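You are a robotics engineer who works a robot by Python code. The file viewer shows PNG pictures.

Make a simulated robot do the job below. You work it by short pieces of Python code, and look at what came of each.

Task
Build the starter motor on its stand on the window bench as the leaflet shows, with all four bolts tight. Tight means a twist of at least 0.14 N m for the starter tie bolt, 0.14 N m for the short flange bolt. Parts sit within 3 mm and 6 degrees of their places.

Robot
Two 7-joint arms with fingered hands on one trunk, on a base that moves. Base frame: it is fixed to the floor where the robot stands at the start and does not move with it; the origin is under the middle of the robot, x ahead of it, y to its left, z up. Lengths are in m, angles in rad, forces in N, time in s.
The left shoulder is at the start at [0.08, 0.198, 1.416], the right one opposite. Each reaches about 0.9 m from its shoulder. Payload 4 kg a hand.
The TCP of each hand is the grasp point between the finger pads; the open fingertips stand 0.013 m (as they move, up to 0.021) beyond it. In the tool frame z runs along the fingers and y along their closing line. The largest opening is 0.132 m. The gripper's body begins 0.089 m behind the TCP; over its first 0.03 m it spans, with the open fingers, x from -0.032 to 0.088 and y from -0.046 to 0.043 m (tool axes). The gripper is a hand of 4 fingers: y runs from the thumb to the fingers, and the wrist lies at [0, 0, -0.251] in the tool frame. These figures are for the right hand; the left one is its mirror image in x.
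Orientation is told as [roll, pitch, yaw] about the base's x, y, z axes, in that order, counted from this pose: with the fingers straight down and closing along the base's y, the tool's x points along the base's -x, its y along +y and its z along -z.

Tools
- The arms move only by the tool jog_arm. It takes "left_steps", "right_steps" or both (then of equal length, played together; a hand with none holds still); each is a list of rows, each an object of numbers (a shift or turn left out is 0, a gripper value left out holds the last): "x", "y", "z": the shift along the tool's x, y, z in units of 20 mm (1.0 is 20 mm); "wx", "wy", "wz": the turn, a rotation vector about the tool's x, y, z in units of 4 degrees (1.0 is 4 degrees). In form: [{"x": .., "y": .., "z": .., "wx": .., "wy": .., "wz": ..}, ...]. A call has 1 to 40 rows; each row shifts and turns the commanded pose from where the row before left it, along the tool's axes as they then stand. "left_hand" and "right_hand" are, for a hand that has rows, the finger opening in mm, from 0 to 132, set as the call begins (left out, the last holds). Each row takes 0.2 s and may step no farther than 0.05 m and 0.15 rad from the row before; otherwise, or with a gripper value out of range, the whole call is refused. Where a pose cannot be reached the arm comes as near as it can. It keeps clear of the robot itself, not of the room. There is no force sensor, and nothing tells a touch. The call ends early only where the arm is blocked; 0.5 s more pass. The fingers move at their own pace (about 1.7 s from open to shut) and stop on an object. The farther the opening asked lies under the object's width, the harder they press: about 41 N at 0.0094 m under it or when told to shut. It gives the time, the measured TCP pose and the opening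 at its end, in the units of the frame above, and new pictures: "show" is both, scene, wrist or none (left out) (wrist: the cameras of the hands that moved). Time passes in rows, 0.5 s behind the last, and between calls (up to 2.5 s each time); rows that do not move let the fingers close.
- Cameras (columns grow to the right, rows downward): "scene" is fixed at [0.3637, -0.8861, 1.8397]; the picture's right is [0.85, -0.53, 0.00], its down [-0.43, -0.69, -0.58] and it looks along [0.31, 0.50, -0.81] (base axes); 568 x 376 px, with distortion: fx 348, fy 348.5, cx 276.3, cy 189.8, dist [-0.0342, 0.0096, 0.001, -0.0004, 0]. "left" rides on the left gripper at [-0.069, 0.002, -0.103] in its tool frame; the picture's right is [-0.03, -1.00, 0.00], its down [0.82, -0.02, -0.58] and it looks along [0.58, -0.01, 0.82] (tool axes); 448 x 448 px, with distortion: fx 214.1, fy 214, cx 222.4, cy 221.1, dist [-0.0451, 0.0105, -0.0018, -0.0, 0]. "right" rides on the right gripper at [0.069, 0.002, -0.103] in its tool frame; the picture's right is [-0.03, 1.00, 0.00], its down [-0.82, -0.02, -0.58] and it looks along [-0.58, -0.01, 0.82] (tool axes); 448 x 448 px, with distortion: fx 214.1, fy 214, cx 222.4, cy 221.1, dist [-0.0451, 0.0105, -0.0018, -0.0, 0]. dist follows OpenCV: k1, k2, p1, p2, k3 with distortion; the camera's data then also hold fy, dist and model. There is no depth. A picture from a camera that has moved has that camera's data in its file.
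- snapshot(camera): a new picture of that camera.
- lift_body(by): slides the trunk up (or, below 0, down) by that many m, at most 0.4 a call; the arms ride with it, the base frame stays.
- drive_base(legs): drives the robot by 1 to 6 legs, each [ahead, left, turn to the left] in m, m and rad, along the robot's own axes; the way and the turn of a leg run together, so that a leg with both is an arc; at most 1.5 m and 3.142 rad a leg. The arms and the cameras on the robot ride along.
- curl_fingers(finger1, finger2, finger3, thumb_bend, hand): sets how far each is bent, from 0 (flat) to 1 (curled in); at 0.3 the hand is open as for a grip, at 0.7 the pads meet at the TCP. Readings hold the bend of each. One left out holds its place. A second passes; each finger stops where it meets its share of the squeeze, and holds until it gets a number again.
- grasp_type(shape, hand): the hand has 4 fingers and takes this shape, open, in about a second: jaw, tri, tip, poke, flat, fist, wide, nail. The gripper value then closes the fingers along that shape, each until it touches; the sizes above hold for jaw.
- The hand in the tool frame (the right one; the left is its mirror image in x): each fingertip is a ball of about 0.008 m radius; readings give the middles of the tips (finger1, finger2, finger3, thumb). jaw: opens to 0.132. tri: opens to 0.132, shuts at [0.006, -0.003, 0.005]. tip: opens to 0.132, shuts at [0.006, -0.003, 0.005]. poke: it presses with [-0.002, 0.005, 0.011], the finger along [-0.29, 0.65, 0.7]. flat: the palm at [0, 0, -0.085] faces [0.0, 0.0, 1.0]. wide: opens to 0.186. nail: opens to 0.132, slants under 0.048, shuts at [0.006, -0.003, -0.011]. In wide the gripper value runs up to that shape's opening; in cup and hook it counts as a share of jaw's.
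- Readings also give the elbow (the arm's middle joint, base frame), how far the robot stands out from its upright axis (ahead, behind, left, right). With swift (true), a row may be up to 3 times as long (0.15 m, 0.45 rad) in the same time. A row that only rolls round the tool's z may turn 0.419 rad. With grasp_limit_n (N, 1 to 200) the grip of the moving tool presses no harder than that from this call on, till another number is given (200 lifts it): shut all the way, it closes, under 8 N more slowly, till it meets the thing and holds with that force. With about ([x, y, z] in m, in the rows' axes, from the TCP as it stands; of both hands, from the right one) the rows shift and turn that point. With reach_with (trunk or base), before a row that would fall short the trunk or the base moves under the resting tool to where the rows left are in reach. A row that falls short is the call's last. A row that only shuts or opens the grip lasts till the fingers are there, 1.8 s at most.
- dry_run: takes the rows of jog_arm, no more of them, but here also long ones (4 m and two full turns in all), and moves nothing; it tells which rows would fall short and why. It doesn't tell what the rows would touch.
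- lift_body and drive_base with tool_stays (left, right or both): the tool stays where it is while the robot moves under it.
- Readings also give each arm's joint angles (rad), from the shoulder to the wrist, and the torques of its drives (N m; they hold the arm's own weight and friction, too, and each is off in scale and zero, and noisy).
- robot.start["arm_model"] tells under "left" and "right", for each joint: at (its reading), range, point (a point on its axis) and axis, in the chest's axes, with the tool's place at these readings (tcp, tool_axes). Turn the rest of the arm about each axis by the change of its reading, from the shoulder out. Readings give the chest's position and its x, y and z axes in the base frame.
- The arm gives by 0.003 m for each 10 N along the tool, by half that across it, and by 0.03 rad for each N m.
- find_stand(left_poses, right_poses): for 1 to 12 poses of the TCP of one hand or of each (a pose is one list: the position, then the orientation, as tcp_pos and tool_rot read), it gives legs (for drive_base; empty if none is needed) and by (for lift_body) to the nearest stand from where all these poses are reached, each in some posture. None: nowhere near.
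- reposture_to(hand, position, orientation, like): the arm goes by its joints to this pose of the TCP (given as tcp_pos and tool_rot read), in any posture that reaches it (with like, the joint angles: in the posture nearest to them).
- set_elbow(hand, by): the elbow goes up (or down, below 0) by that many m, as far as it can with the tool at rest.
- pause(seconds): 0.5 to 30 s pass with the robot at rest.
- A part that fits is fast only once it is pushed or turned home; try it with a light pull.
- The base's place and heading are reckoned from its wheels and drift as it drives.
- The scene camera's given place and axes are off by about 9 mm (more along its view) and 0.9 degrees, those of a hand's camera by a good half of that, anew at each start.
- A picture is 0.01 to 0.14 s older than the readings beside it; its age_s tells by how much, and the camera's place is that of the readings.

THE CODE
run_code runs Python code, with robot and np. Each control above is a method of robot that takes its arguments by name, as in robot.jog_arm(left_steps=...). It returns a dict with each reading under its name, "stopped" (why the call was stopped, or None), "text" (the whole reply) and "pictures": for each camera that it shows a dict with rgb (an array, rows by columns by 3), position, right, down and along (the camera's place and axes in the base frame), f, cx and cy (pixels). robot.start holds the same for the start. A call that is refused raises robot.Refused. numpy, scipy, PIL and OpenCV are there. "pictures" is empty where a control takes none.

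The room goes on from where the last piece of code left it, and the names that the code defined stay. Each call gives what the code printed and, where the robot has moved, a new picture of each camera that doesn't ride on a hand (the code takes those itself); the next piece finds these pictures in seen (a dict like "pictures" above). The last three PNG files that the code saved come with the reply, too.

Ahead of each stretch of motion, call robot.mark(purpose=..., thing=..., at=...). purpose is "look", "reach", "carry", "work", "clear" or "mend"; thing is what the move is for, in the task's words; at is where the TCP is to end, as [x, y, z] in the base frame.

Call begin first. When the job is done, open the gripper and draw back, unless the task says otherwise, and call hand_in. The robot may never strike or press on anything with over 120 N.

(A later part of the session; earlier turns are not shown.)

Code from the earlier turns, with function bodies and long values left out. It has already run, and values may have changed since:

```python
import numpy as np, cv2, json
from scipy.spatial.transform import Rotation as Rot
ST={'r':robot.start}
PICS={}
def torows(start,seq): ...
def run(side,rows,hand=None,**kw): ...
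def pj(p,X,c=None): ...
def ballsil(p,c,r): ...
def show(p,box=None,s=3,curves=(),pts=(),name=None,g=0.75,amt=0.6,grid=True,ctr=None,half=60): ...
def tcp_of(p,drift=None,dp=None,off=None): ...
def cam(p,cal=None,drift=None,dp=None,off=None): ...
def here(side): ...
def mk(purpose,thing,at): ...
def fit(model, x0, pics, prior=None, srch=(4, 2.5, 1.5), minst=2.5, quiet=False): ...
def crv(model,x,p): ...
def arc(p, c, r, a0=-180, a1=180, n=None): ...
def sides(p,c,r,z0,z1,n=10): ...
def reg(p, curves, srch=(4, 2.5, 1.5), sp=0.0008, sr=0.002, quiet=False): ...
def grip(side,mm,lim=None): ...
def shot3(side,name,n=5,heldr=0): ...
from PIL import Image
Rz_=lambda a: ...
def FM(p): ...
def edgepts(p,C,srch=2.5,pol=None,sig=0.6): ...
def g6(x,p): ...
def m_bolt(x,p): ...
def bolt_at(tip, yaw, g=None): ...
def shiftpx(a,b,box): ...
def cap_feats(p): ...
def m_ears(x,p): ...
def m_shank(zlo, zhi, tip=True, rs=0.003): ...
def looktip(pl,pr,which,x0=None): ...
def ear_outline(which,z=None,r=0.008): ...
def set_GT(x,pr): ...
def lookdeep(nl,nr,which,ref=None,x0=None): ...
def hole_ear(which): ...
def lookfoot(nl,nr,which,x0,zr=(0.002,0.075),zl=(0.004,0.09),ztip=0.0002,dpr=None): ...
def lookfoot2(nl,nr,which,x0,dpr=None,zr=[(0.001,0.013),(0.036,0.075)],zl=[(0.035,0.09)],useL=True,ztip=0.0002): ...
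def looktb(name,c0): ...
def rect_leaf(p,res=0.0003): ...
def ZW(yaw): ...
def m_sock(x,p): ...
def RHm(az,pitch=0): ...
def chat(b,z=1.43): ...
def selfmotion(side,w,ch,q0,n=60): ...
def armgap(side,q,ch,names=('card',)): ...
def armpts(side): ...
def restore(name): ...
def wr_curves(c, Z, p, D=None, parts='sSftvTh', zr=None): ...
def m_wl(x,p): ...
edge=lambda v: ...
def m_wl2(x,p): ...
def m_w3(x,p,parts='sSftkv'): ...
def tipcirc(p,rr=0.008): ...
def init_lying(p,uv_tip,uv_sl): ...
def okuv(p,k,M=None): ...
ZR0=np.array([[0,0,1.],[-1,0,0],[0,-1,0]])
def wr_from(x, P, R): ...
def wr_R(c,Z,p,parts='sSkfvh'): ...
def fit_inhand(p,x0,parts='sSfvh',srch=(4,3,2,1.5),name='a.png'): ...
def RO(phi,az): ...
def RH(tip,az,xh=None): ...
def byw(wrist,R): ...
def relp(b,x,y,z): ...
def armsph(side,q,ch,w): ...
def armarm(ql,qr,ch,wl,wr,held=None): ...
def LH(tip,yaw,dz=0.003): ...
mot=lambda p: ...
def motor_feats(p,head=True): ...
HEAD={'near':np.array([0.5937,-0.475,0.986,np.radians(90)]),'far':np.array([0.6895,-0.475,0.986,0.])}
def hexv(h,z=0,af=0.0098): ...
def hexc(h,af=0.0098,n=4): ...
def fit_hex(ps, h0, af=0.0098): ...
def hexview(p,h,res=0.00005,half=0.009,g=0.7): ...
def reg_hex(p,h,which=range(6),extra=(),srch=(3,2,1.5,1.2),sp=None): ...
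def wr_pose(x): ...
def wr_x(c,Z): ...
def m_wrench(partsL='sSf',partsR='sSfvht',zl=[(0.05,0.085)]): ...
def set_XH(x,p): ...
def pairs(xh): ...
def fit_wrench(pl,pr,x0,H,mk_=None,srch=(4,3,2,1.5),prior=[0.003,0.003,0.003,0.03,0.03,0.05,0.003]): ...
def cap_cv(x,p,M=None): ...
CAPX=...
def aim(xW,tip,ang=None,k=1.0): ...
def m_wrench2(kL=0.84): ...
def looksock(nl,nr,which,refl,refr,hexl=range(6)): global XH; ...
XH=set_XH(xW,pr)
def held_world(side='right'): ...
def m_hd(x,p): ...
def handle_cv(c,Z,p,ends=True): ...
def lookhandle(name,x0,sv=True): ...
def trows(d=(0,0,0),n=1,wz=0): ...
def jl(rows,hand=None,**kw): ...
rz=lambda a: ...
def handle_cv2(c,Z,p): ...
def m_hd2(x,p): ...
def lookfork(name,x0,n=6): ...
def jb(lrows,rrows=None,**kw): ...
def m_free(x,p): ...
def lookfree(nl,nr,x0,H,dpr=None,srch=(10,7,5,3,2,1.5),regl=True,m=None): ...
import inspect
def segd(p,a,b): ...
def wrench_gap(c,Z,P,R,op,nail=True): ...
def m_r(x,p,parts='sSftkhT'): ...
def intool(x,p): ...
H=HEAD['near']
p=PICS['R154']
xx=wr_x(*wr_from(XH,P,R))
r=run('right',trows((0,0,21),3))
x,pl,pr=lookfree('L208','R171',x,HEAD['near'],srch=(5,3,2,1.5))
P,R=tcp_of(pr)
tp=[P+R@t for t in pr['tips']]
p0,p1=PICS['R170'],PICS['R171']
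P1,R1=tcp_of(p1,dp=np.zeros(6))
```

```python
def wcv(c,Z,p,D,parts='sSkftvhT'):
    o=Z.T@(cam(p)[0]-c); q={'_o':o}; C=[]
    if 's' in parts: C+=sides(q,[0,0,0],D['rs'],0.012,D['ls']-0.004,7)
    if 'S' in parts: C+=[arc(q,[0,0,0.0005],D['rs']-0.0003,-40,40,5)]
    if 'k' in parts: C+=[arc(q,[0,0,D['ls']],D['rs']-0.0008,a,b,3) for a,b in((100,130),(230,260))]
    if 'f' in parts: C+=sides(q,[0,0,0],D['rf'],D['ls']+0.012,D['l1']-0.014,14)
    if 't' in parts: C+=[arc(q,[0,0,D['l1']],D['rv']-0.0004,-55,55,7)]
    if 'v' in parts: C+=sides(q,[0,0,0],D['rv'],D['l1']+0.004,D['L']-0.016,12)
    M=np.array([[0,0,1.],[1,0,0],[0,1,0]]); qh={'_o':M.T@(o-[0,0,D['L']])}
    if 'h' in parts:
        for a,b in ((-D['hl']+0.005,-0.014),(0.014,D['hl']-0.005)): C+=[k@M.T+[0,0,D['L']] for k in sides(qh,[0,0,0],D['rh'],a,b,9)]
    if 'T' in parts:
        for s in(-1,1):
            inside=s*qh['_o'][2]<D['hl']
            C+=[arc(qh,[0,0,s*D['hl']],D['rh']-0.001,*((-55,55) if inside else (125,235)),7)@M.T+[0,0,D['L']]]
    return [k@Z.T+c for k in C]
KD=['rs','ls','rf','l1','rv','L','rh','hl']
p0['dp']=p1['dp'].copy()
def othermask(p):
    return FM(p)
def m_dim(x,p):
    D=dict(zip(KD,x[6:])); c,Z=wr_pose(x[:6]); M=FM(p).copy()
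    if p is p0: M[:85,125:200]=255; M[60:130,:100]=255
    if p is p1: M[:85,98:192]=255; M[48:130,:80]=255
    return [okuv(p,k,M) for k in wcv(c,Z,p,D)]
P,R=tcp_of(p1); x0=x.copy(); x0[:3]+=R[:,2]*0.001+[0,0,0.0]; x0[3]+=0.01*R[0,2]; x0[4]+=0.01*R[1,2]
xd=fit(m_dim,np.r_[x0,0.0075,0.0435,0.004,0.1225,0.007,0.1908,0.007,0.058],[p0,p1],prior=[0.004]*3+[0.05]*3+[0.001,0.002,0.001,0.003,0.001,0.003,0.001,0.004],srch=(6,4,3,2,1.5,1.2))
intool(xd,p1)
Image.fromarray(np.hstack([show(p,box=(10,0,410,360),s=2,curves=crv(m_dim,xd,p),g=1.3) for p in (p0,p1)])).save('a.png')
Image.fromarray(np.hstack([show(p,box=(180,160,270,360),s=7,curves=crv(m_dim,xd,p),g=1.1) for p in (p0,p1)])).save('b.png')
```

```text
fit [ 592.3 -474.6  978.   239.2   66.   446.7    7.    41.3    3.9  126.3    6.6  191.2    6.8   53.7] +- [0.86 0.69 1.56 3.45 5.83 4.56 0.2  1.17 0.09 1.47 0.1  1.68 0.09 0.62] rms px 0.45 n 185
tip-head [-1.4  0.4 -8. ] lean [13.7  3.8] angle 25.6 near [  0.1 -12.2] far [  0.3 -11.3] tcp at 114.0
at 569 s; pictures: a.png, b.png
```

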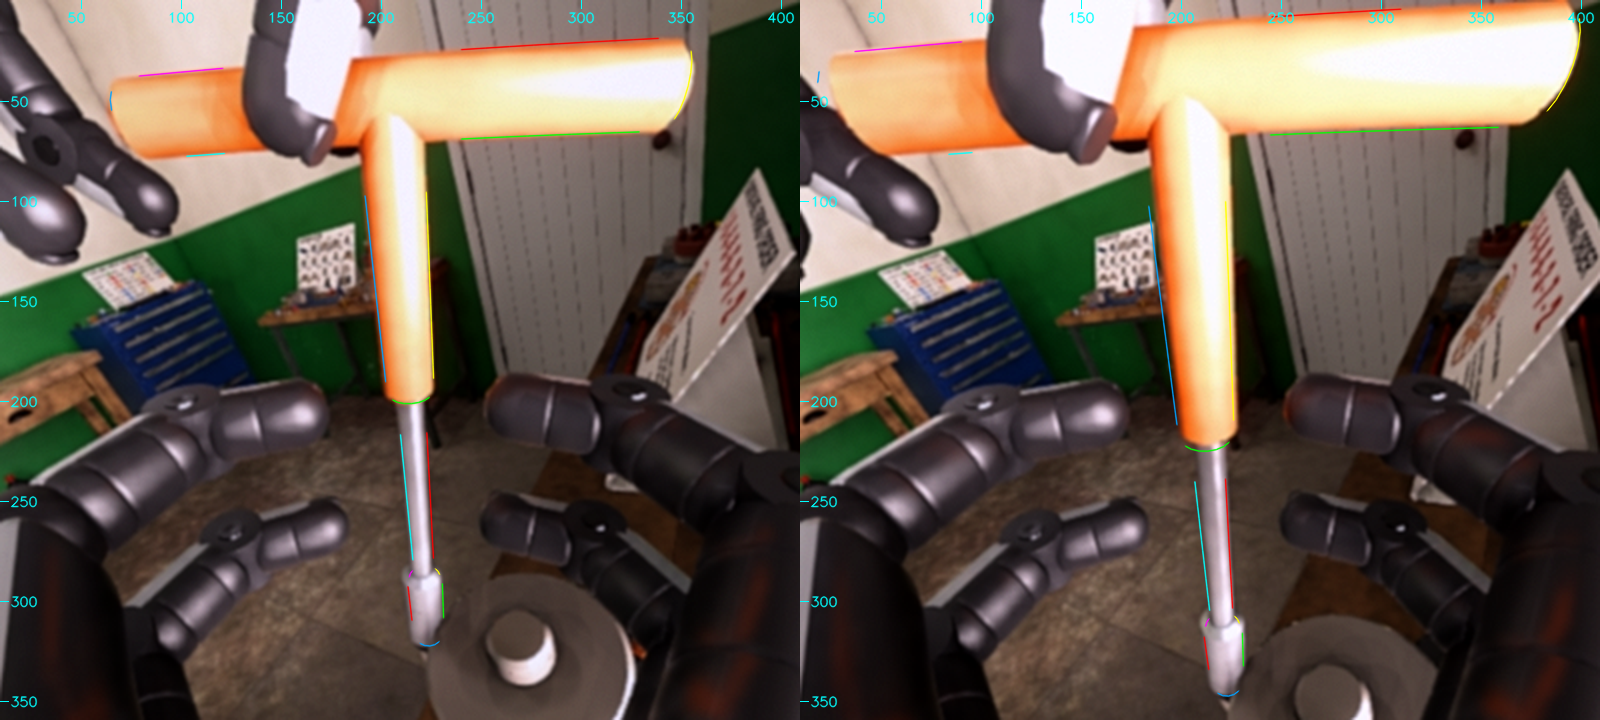

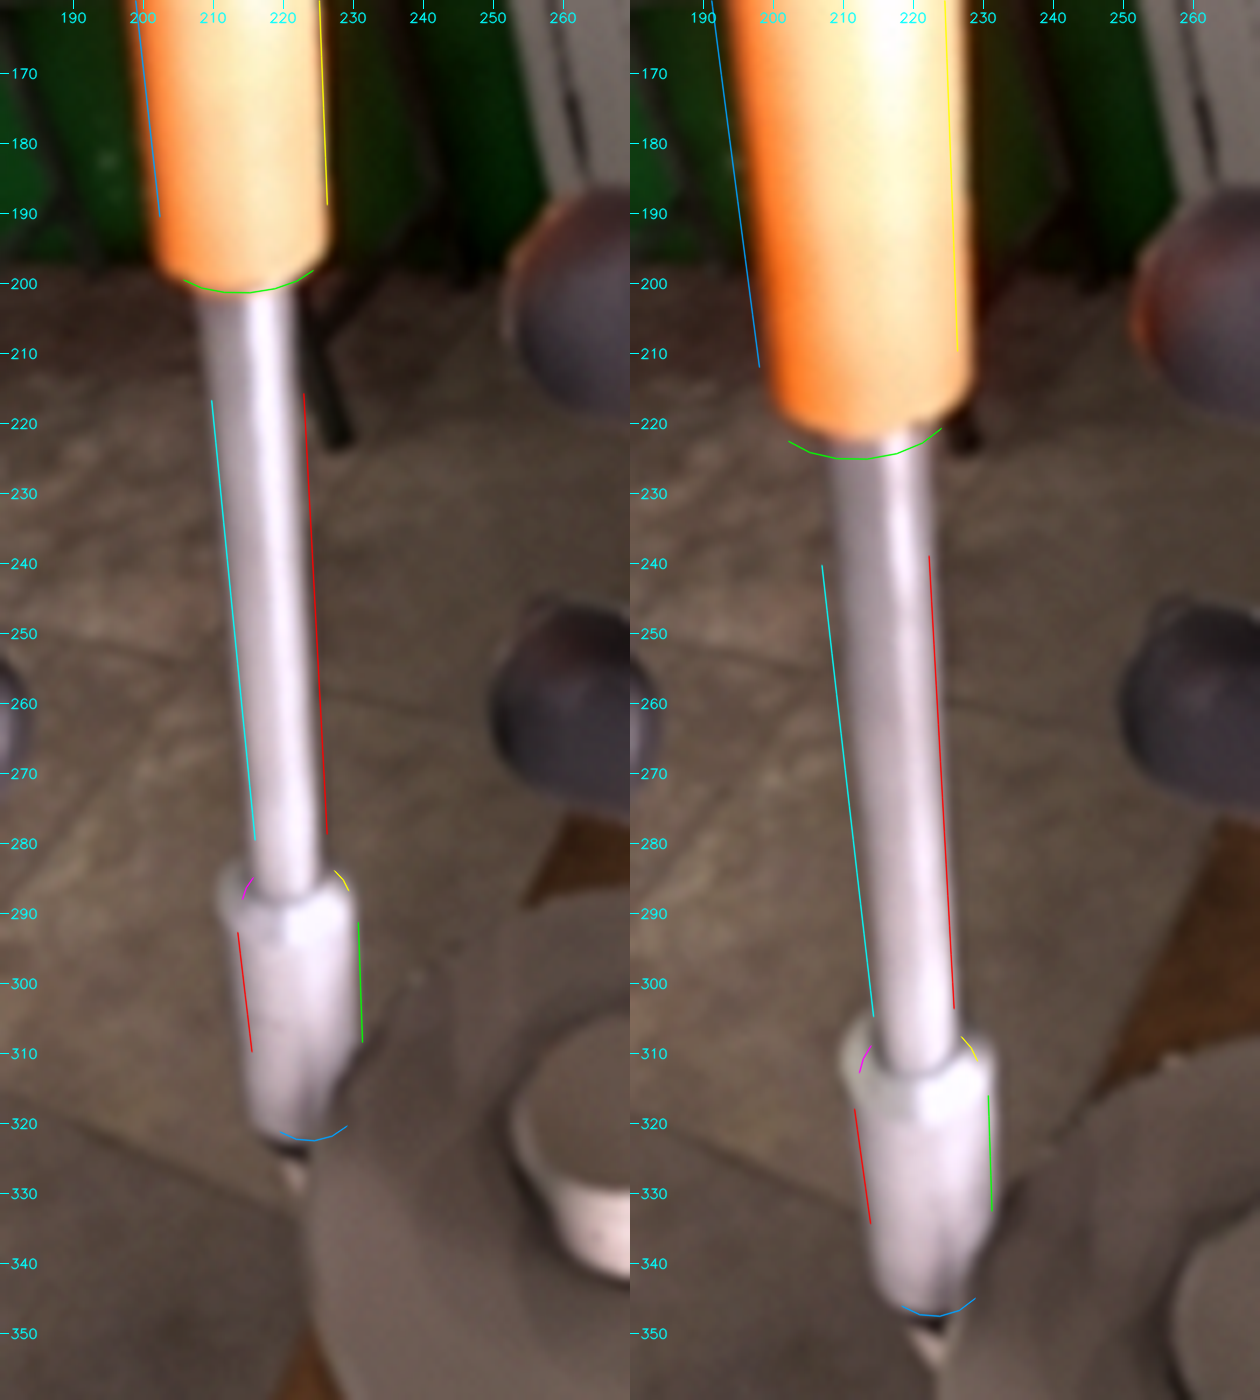

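```python
pa=PICS['R154']; PP=[pa,p0,p1]
def toolx(xw,p):
    c,Z=wr_pose(xw); P,R=tcp_of(p); return np.r_[R.T@(c-P),Rot.from_matrix(R.T@Z@ZR0.T).as_rotvec()]
def m_dim3(x,p):
    i=[k is p for k in PP].index(True); D=dict(zip(KD,x[18:])); c,Z=wr_from(x[6*i:6*i+6],*tcp_of(p)); M=FM(p).copy()
    if p is p0: M[:85,125:200]=255; M[60:130,:100]=255
    if p is p1: M[:85,98:192]=255; M[48:130,:80]=255
    return [okuv(p,k,M) for k in wcv(c,Z,p,D)]
print(ZR0, toolx(xd[:6],p1), toolx(xd[:6],p0))
xa=np.array([-0.114,0.001,-0.009,-0.03,0.02,-0.0245]); xb=toolx(xd[:6],p0); xc=toolx(xd[:6],p1); xb[2]+=0.003; xc[2]+=0.004; xb[4]-=0.015; xc[4]-=0.02
x3=fit(m_dim3,np.r_[xa,xb,xc,0.0075,0.0425,0.004,0.125,0.007,0.1908,0.007,0.058],PP,prior=([0.004]*3+[0.05]*3)*3+[0.001,0.002,0.001,0.003,0.001,0.0001,0.001,0.004],srch=(8,6,4,3,2,1.5,1.2))
for i,p in enumerate(PP): intool(wr_x(*wr_from(x3[6*i:6*i+6],*tcp_of(p))),p)
Image.fromarray(np.hstack([show(p,box=(10,0,330,360),s=2,curves=crv(m_dim3,x3,p),g=1.3) for p in PP])).save('a.png')
Image.fromarray(np.hstack([show(p,box=(180,160,270,360),s=7,curves=crv(m_dim3,x3,p),g=1.1) for p in PP])).save('b.png')
```

```text
[[ 0.  0.  1.]
 [-1.  0.  0.]
 [ 0. -1.  0.]] [-0.114   0.0009 -0.0086  3.0674 -0.0084 -0.0424] [-0.1142  0.0019  0.0132  3.0664 -0.0144 -0.0397]
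fit [-114.6    1.5  -10.3    8.8   32.9  -18.2 -114.     0.8   13.2 3114.7   -7.4  -32.6 -113.3    1.2   -8.5 3081.7   -3.8  -15.     7.2   41.8    3.4
  125.7    6.8  190.8    6.6   55.5] +- [ 0.13  0.14  0.35  4.07  8.06  0.84  0.14  0.13  0.44  5.58  1.58 16.26  0.16  0.11  0.39  4.08  1.5  13.1   0.11  1.03  0.06  0.83  0.11  0.1
  0.13  0.99] rms px 0.32 n 324
tip-head [ 195.6 -293.5   85.1] lean [-1.5  1.9] angle 59.3 near [ -0.9 -14.7] far [ -0.3 -13.5] tcp at 114.7
tip-head [-2.3  0.  -7.6] lean [13.7  4.1] angle 28.7 near [-0.1 10.5] far [ 0.1 11.3] tcp at 114.1
tip-head [-1.1  0.8 -7.4] lean [13.2  4.8] angle 26.7 near [ 0.5 -9.7] far [ 0.7 -9.3] tcp at 113.3
at 569 s; pictures: a.png, b.png
```

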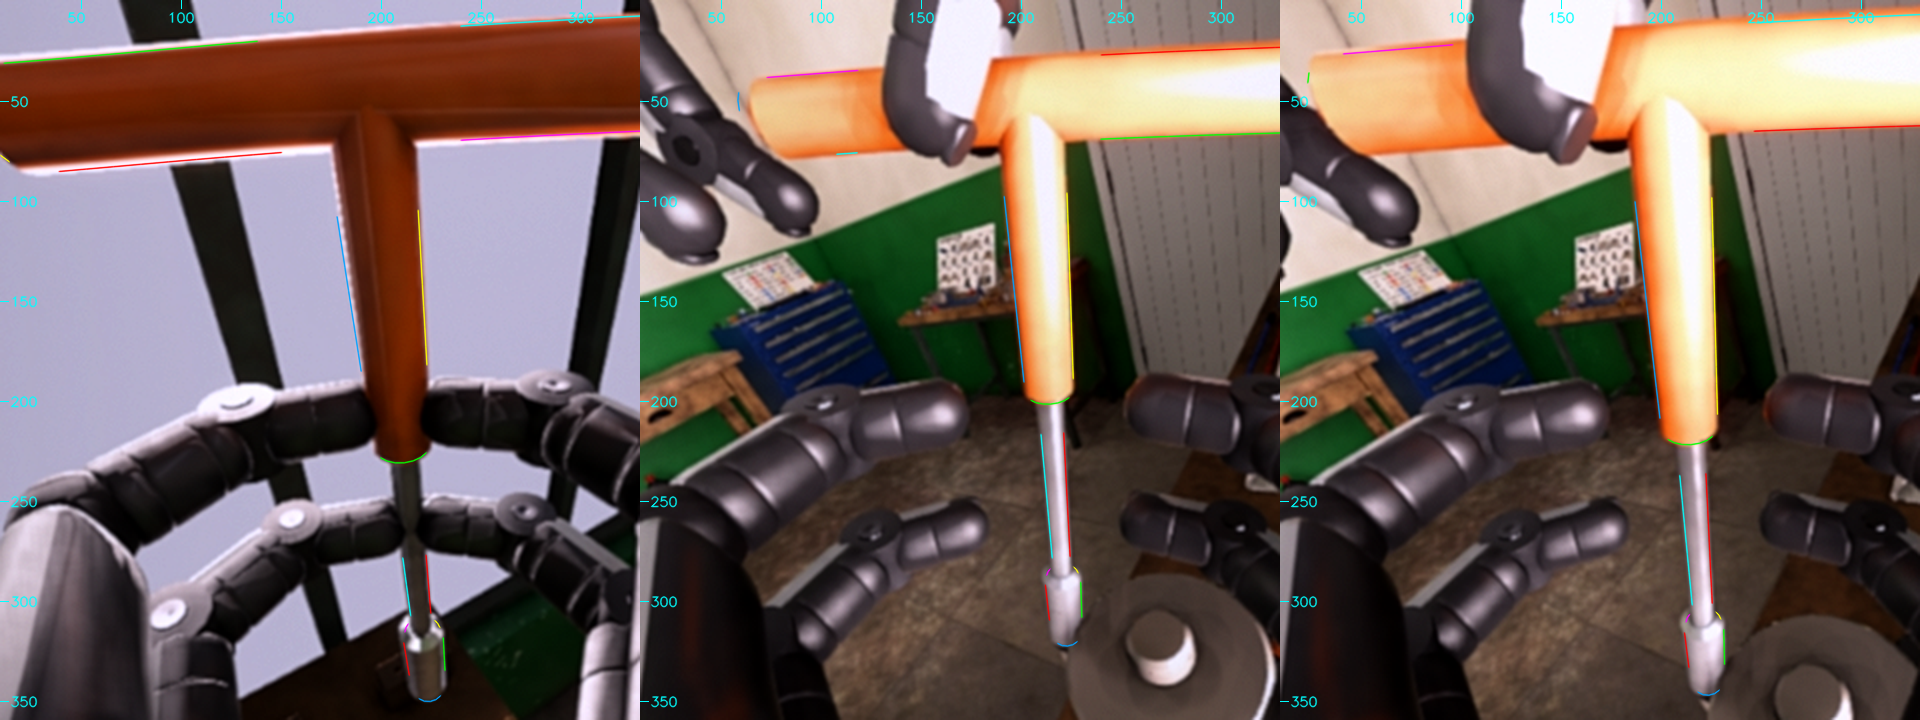

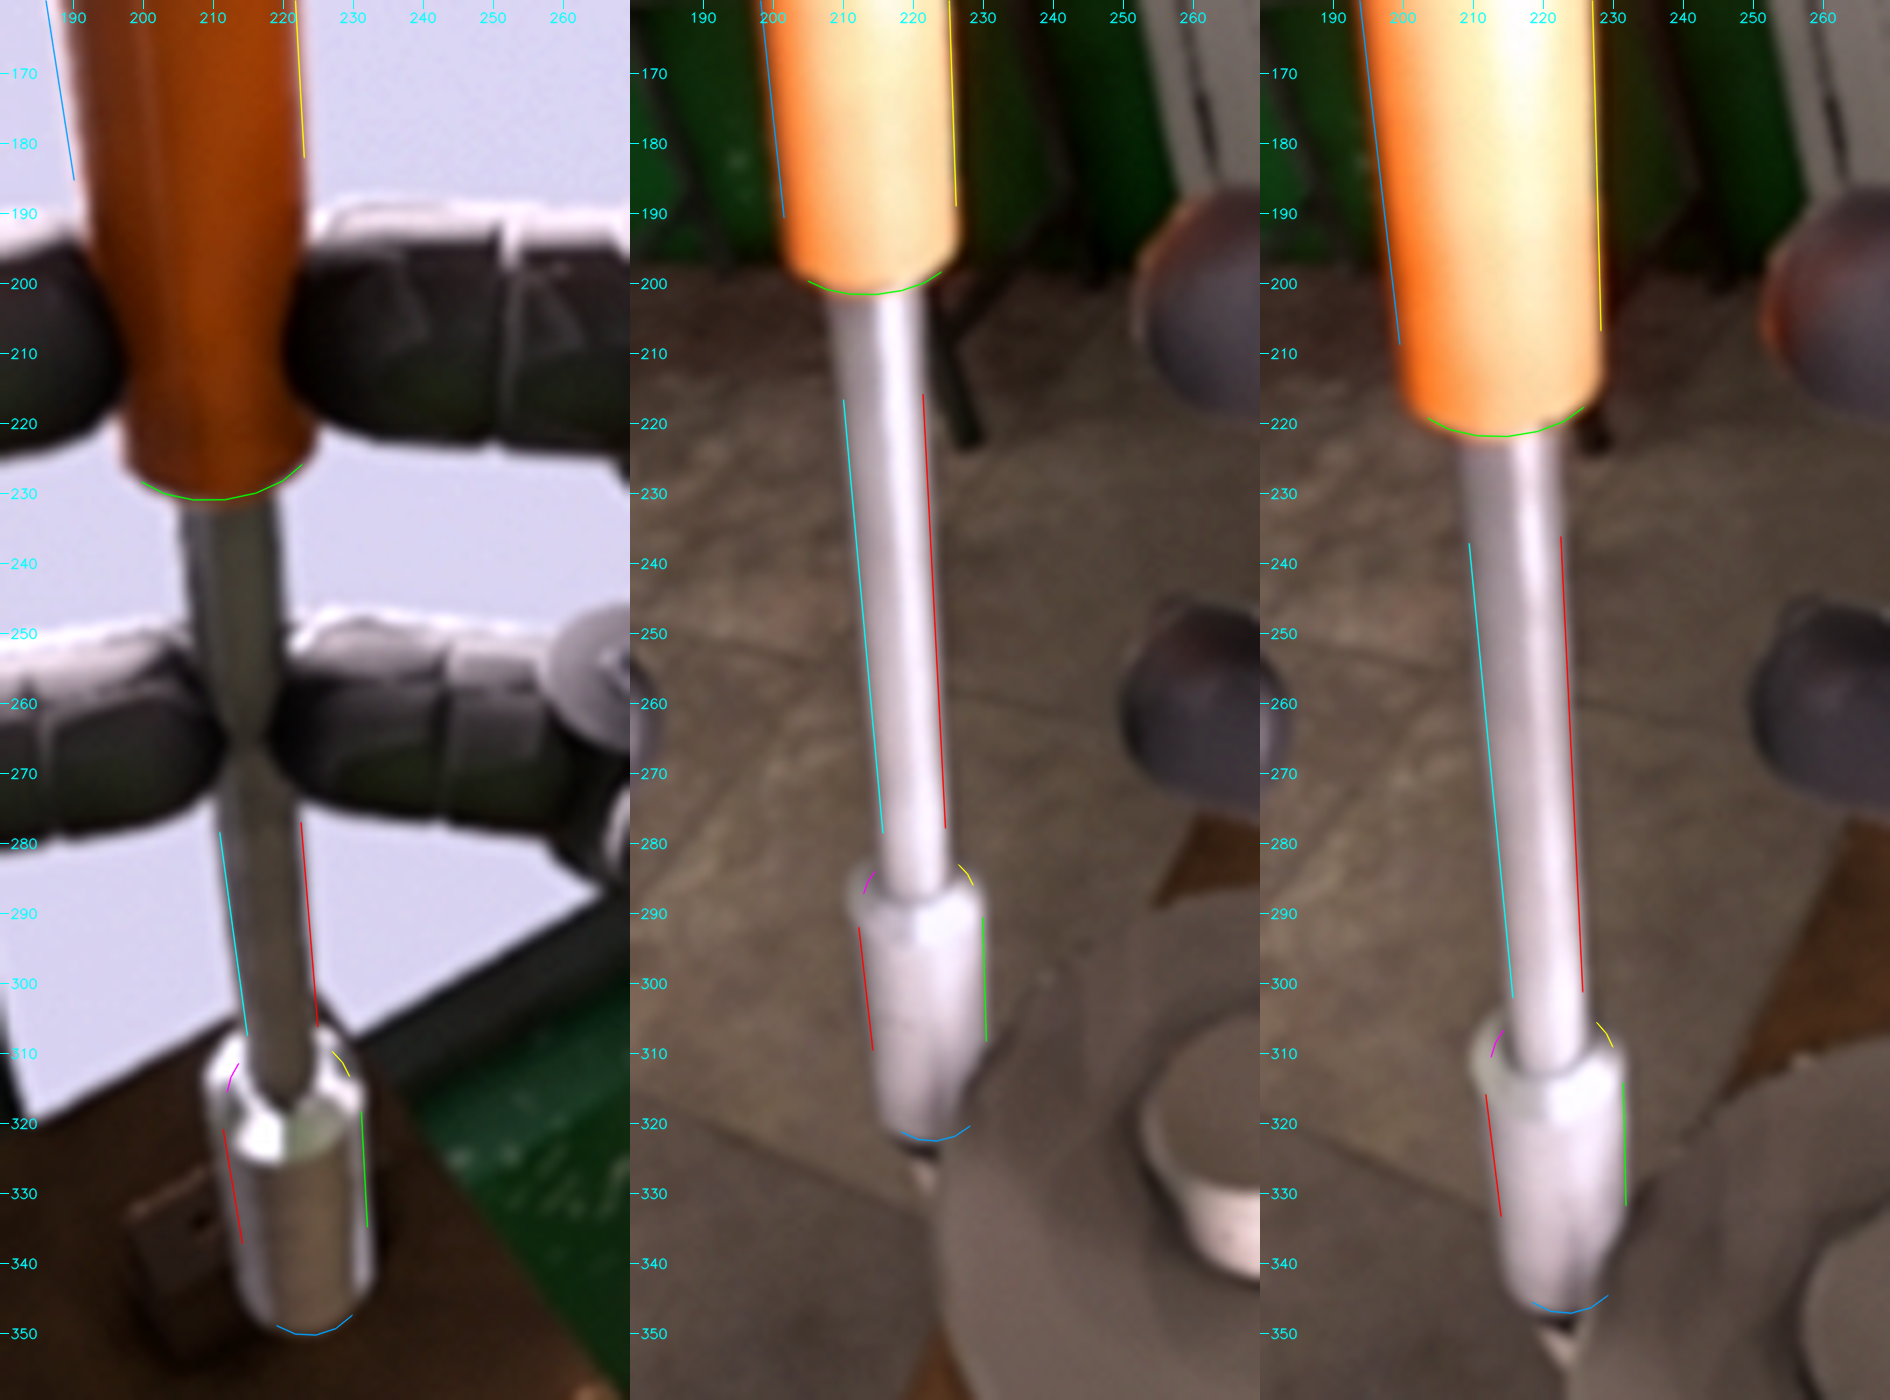

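```python
WD2=dict(zip(KD,x3[18:]))
def leftmask(p,M):
    # hide what the left fingers may cover in a right picture
    try:
        r=ST['r']; P,R=here('left')
        for t in r['left_fingertips']:
            t=np.array(t); s=np.sign(t[1]); k=t+0.0235*np.array([0,s*0.68,-0.73]); k2=k+0.034*np.array([0,s*0.6,-0.8])
            for a,b in((t,k),(k,k2)):
                for f in np.linspace(0,1,6):
                    c=P+R@(a+(b-a)*f)
                    if (c-cam(p)[0])@cam(p)[1][:,2]<0.025: continue
                    uv=ballsil(p,c,0.014); uv=uv if uv.shape[1]==2 else pj(p,uv)
                    cv2.fillConvexPoly(M,np.round(np.clip(uv,-2000,2000)).astype(np.int32),255)
    except Exception as e: print('mask',e)
    return M
def lookR(name,xw,srch=(7,5,3,2,1.5,1.2),sv=True,parts='sSkftvhT',H=None,regcap=True,pri=(0.003,0.003,0.003,0.03,0.03,0.1)):
    p=shot3('right',name,n=6); p['dp']=DPR[0].copy()
    if regcap: reg(p,cap_cv(CAPX,p),srch=(4,3,2,1.5),sp=np.array([0.004,0.004,0.001]),sr=0.0005,quiet=True)
    M=leftmask(p,FM(p).copy()); m=lambda x,p:[okuv(p,k,M) for k in wcv(*wr_pose(x),p,WD2,parts)]
    x=fit(m,xw,[p],prior=pri,srch=srch,quiet=True); print(name,end=' '); n,f=intool(x,p)
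    if sv: Image.fromarray(np.hstack([show(p,s=2,curves=crv(m,x,p),g=1.2),cv2.resize(show(p,box=(160,150,300,374),s=4,curves=crv(m,x,p),g=1.1),None,fx=1,fy=1)])).save('a.png')
    return x,n,f,p
DPR=[p1['dp'].copy()]
xW=wr_x(*wr_from(x3[12:18],*tcp_of(p1)))
r=run('right',trows((0,0,3.5),1))
xW,n_,f_,pr=lookR('R172',xW)
```

```text
R172 tip-head [-1.3  1.4 -8.3] lean [13.3  4.9] angle 26.6 near [  0.3 -13.2] far [  0.5 -12.9] tcp at 113.2
at 570 s; pictures: scene, a.png
```

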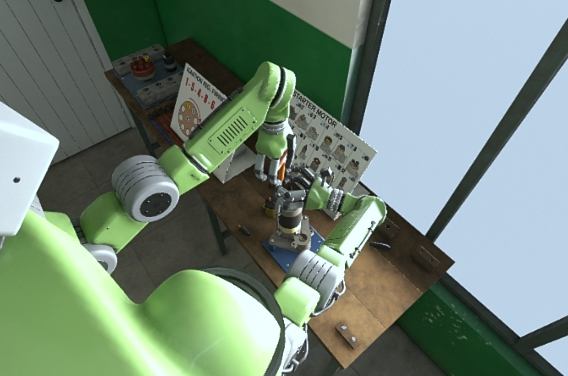

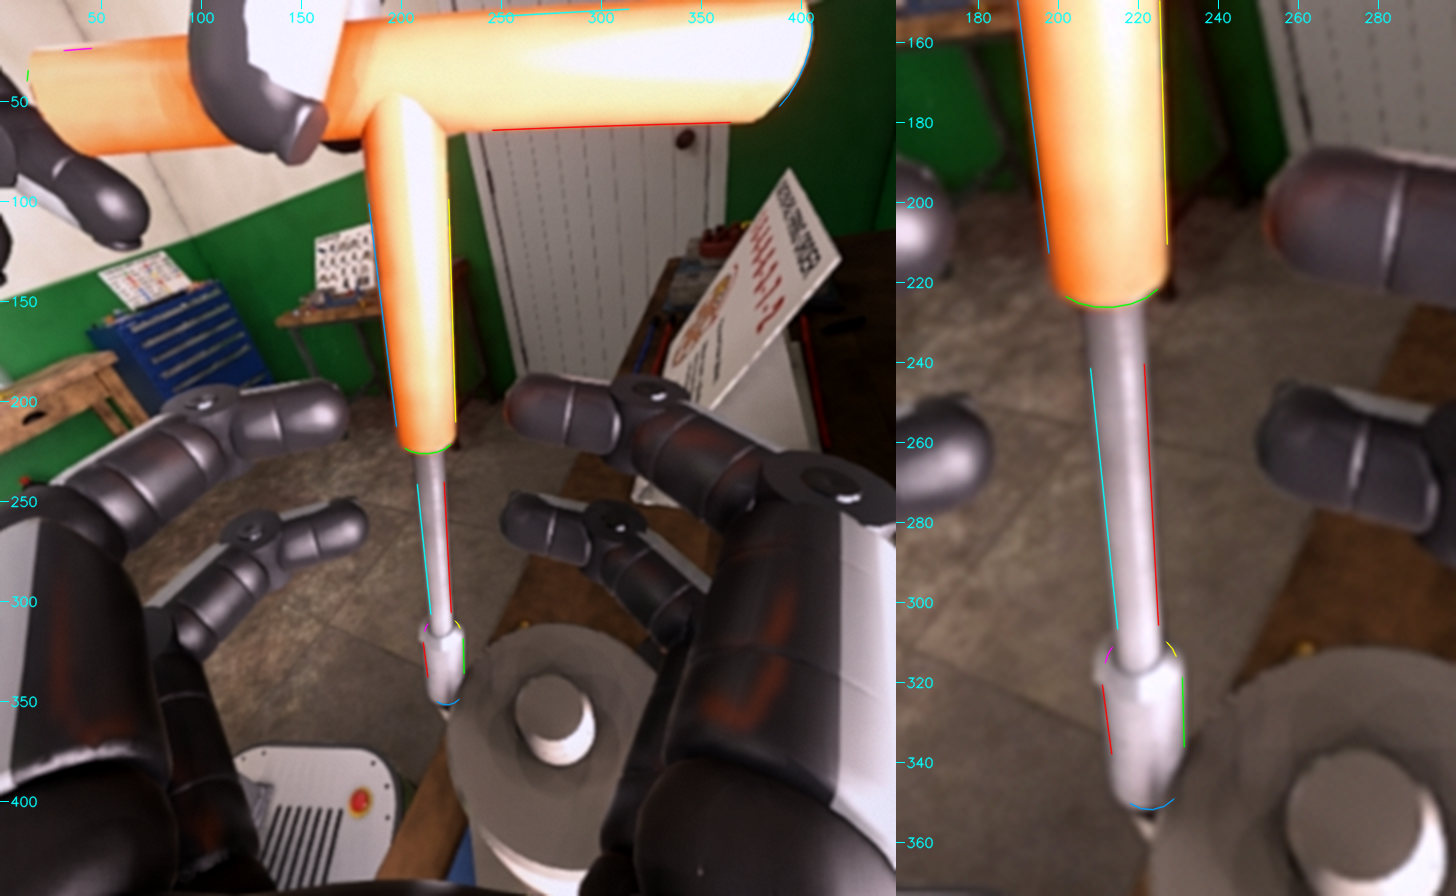

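```python
r=grip('right',0,10)
xW,n_,f_,pr=lookR('R173',xW); print(r['right_joint torques'])
```

```text
right tips [[0.0184, 0.0109, -0.0106], [-0.0179, 0.0098, -0.011], [-0.0177, -0.0092, -0.0112], [0.018, -0.0137, -0.0107]] bend [0.73, 0.74, 0.73, 0.57] grip 0.0076 t 571.3
R173 tip-head [-1.8  0.9 -8.5] lean [13.  5.] angle 26.8 near [ -0.2 -12.4] far [  0.1 -12.2] tcp at 113.3
[-0.63, 15.32, 11.44, 5.51, 1.11, 0.58, 0.07]
at 571 s; pictures: scene, a.png
```

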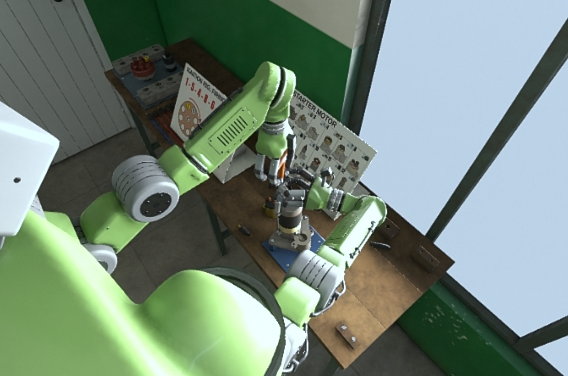

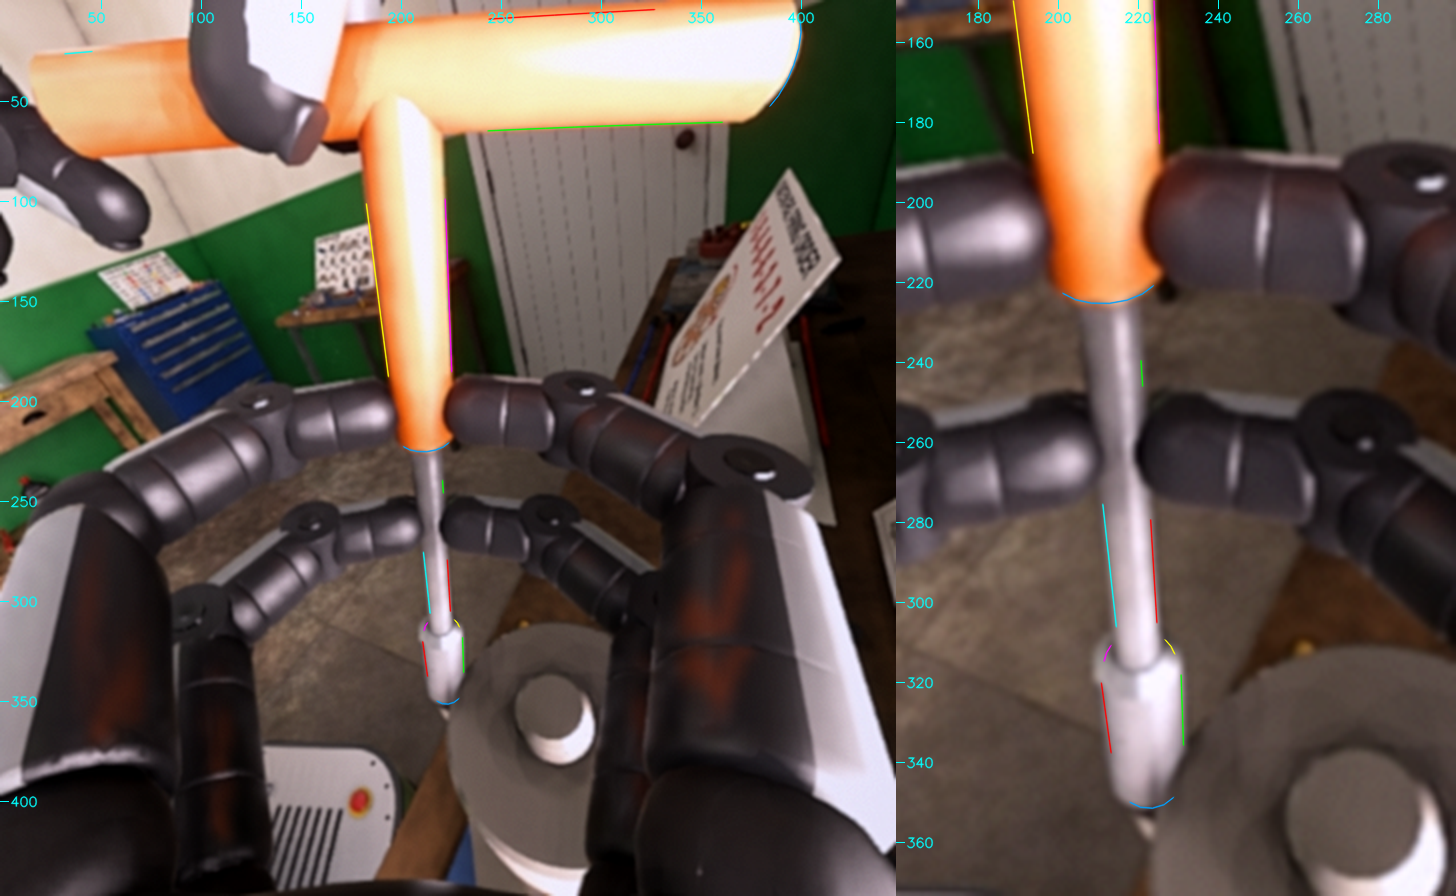

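```python
c,Z=wr_pose(xW); piv=H[:3]+[0,0,-0.003]; rv=np.cross(Z[:,2],[0,0,1.]); rv=rv/np.linalg.norm(rv)*np.arccos(Z[2,2])
P,R=tcp_of(pr); seq=[]
for f in (0.08,0.25,0.45,0.65,0.83,0.95,1.0):
    Q=Rot.from_rotvec(rv*f).as_matrix(); seq.append((piv+Q@(P-piv)+[0,0,-0.001*f],Q@R))
rr=torows((P,R),seq); print(seq[-1][0].round(4), np.degrees(np.arctan2(seq[-1][1][1,2],seq[-1][1][0,2])))
hang=np.degrees(np.arctan2(*(Q@Z[:,0])[1::-1])); print('handle angle',hang)
PL,RL=here('left'); yaw=np.degrees(np.arctan2(-RL[1,0],-RL[0,0])); print(PL,yaw)
Z0={'z':0.}
lr=trows((0,0,-27),2)+[Z0]*7+[rz(-a) for a in (12,22,22,22,12)]
print(robot.dry_run(left_steps=lr,right_steps=[Z0]*2+rr+[Z0]*5)['text'].split('\n')[0])
mk('mend','wrench',seq[-1][0])
r=jb(lr,[Z0]*2+rr)
x0=np.r_[c,0,0,np.radians(hang)]
xW,n_,f_,pr=lookR('R174',x0); print(r['right_joint torques'],r['right_fingertips'])
xh,t,ang,pl=lookhandle('L209',np.r_[H[:2],1.171,np.radians(hang)])
show(pl,s=2,curves=crv(m_hd,xh,pl),name='b.png'); print(xh,here('left')[0])
```

```text
[ 0.587  -0.463   1.0896] 120.05344896632957
handle angle 26.82033479759906
[ 0.5935 -0.4759  1.1711] 115.13213078322806
every row is in reach
R174 tip-head [ 0.9  1.3 -9. ] lean [0.1 0.6] angle 25.7 near [  0.2 -12. ] far [  0.2 -12.2] tcp at 113.5
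[-0.37, 14.72, 11.6, 5.87, 1.39, 0.79, 0.04] [[0.0184, 0.0109, -0.0106], [-0.018, 0.0075, -0.0114], [-0.0177, -0.0092, -0.0112], [0.0178, -0.0122, -0.011]]
L209 handle in tool [ 2.1 -0.6 28.5] turn 1.5 tips y [ 29.6  29.9 -29.8 -29.9] z [5.5 4.8 4.7 4.3]
b.png L209 box (0, 0, 448, 448) s 2
[ 0.5956 -0.475   1.1698  0.4143] [ 0.5939 -0.4763  1.1982]
at 575 s; pictures: scene, a.png, b.png
```

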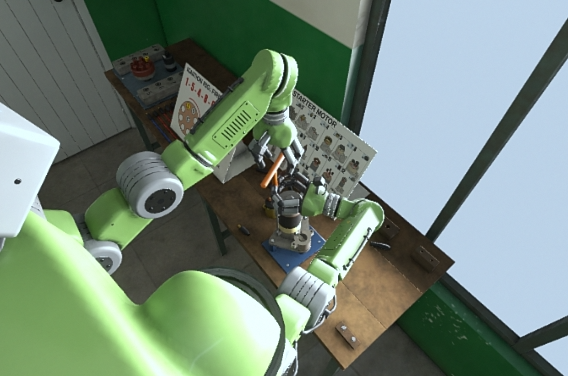

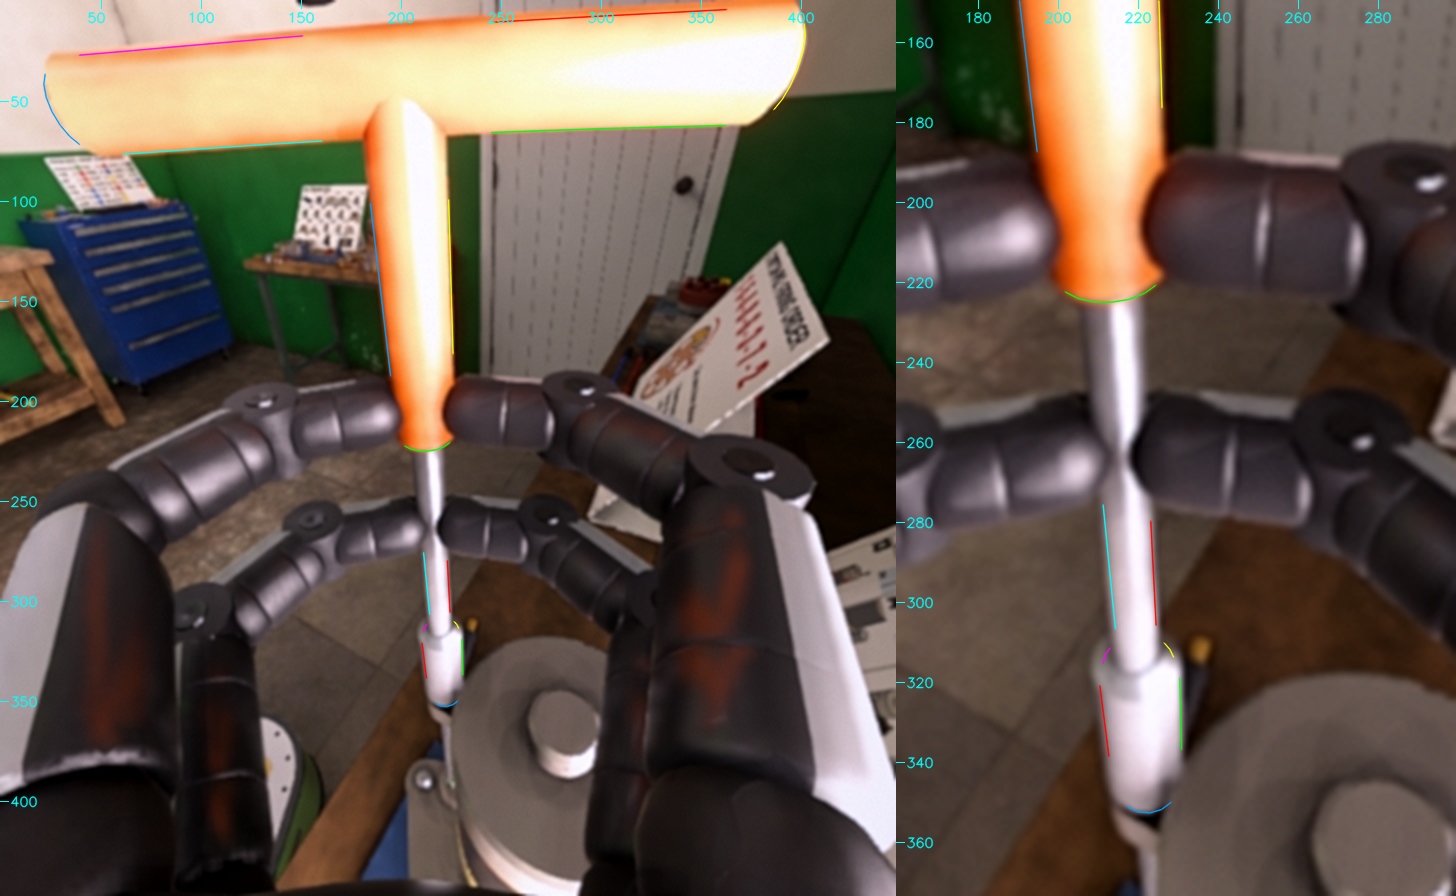

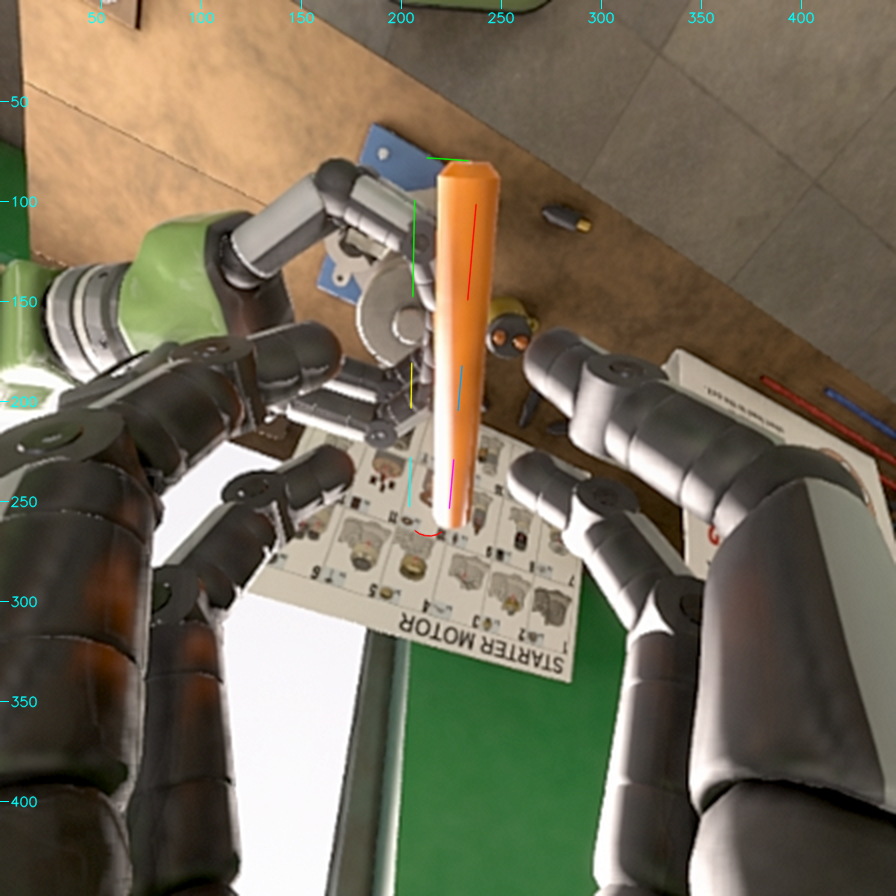

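```python
def fithandle(pl,t0,ang0=0,srch=(6,4,3,2,1.5),pri=(0.004,0.004,0.002,0.05)):
    P,R=tcp_of(pl); yw=np.arctan2(R[1,0],R[0,0])-np.radians(ang0)
    xh=fit(m_hd,np.r_[P+R@np.array(t0),yw],[pl],prior=pri,srch=srch,quiet=True); t=R.T@(xh[:3]-P)
    a=R.T@Rz_(xh[3])[:,0]; ang=np.degrees(np.arctan(a[1]/a[0])); print(pl['name'],'handle in tool',(t*1000).round(1),'turn',ang.round(1),'world',xh[:3].round(4),np.degrees(xh[3]).round(1),'tips y',(pl['tips'][:,1]*1000).round(1),'z',(pl['tips'][:,2]*1000).round(1))
    return xh,t,ang
xh,t,ang=fithandle(pl,[0.001,-0.008,0.028])
show(pl,box=(150,60,330,290),s=5,curves=crv(m_hd,xh,pl),name='b.png')
```

```text
L209 handle in tool [ 2.4 -7.9 29.3] turn -0.2 world [ 0.5927 -0.4682  1.1689] 25.5 tips y [ 29.6  29.9 -29.8 -29.9] z [5.5 4.8 4.7 4.3]
b.png L209 box (150, 60, 330, 290) s 5
at 575 s; pictures: b.png
```

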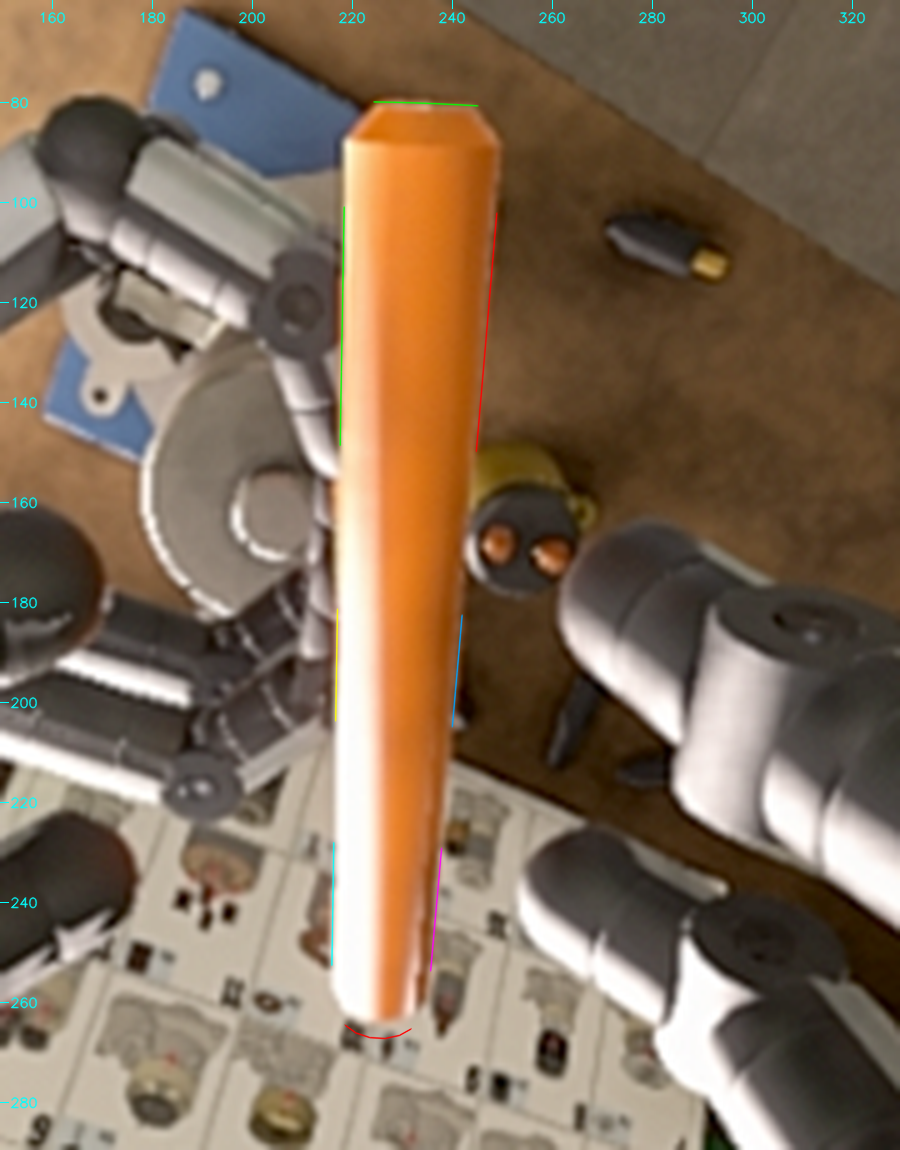

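```python
def tiltrows(dh,n=1,dz=0,piv=None):
    # right-hand rows that shift the handle by dh (u,v) about the bolt head
    piv=H[:3]+[0,0,-0.003] if piv is None else piv; rv=np.cross([0,0,1.],np.r_[dh,0])/0.188; P,R=here('right'); P=P+DPR[0][:3]; seq=[]
    for f in np.arange(1,n+1)/n:
        Q=Rot.from_rotvec(rv*f).as_matrix(); seq.append((piv+Q@(P-piv)+[0,0,dz*f],Q@R))
    return torows((P,R),seq)
print(np.array(PICS['R174']['dp']))
dh=(H[:2]-xh[:2])*0.85
mk('reach','wrench',np.r_[H[:2],1.1735])
r=jb([Z0]+trows((1,-1,24),2),tiltrows(dh,2),left_hand=26,grasp_limit_n=10)
xW,n_,f_,pr=lookR('R175',xW); print(r['right_joint torques'],r['right_fingertips'])
pl=shot3('left','L210',n=6); xh,t,ang=fithandle(pl,[0.001,-0.001,0.005]); print(here('left')[0])
show(pl,s=2,curves=crv(m_hd,xh,pl),name='b.png')
```

```text
[-0.0023  0.004   0.0003  0.      0.      0.    ]
R175 tip-head [ 0.8  1.8 -9.5] lean [ 0.4 -1.1] angle 25.5 near [  0.2 -11.9] far [  0.1 -11.9] tcp at 113.5
[-0.52, 15.01, 11.8, 6.11, 1.49, 0.91, 0.01] [[0.0184, 0.0109, -0.0106], [-0.018, 0.0075, -0.0114], [-0.0177, -0.0092, -0.0112], [0.0178, -0.0122, -0.011]]
L210 handle in tool [-1.  -2.2  7.5] turn -0.3 world [ 0.5937 -0.4743  1.167 ] 25.3 tips y [ 20.3  20.4 -20.9 -21.4] z [4.5 4.9 4.7 4.7]
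[ 0.5955 -0.4758  1.1746]
b.png L210 box (0, 0, 448, 448) s 2
at 576 s; pictures: scene, a.png, b.png
```

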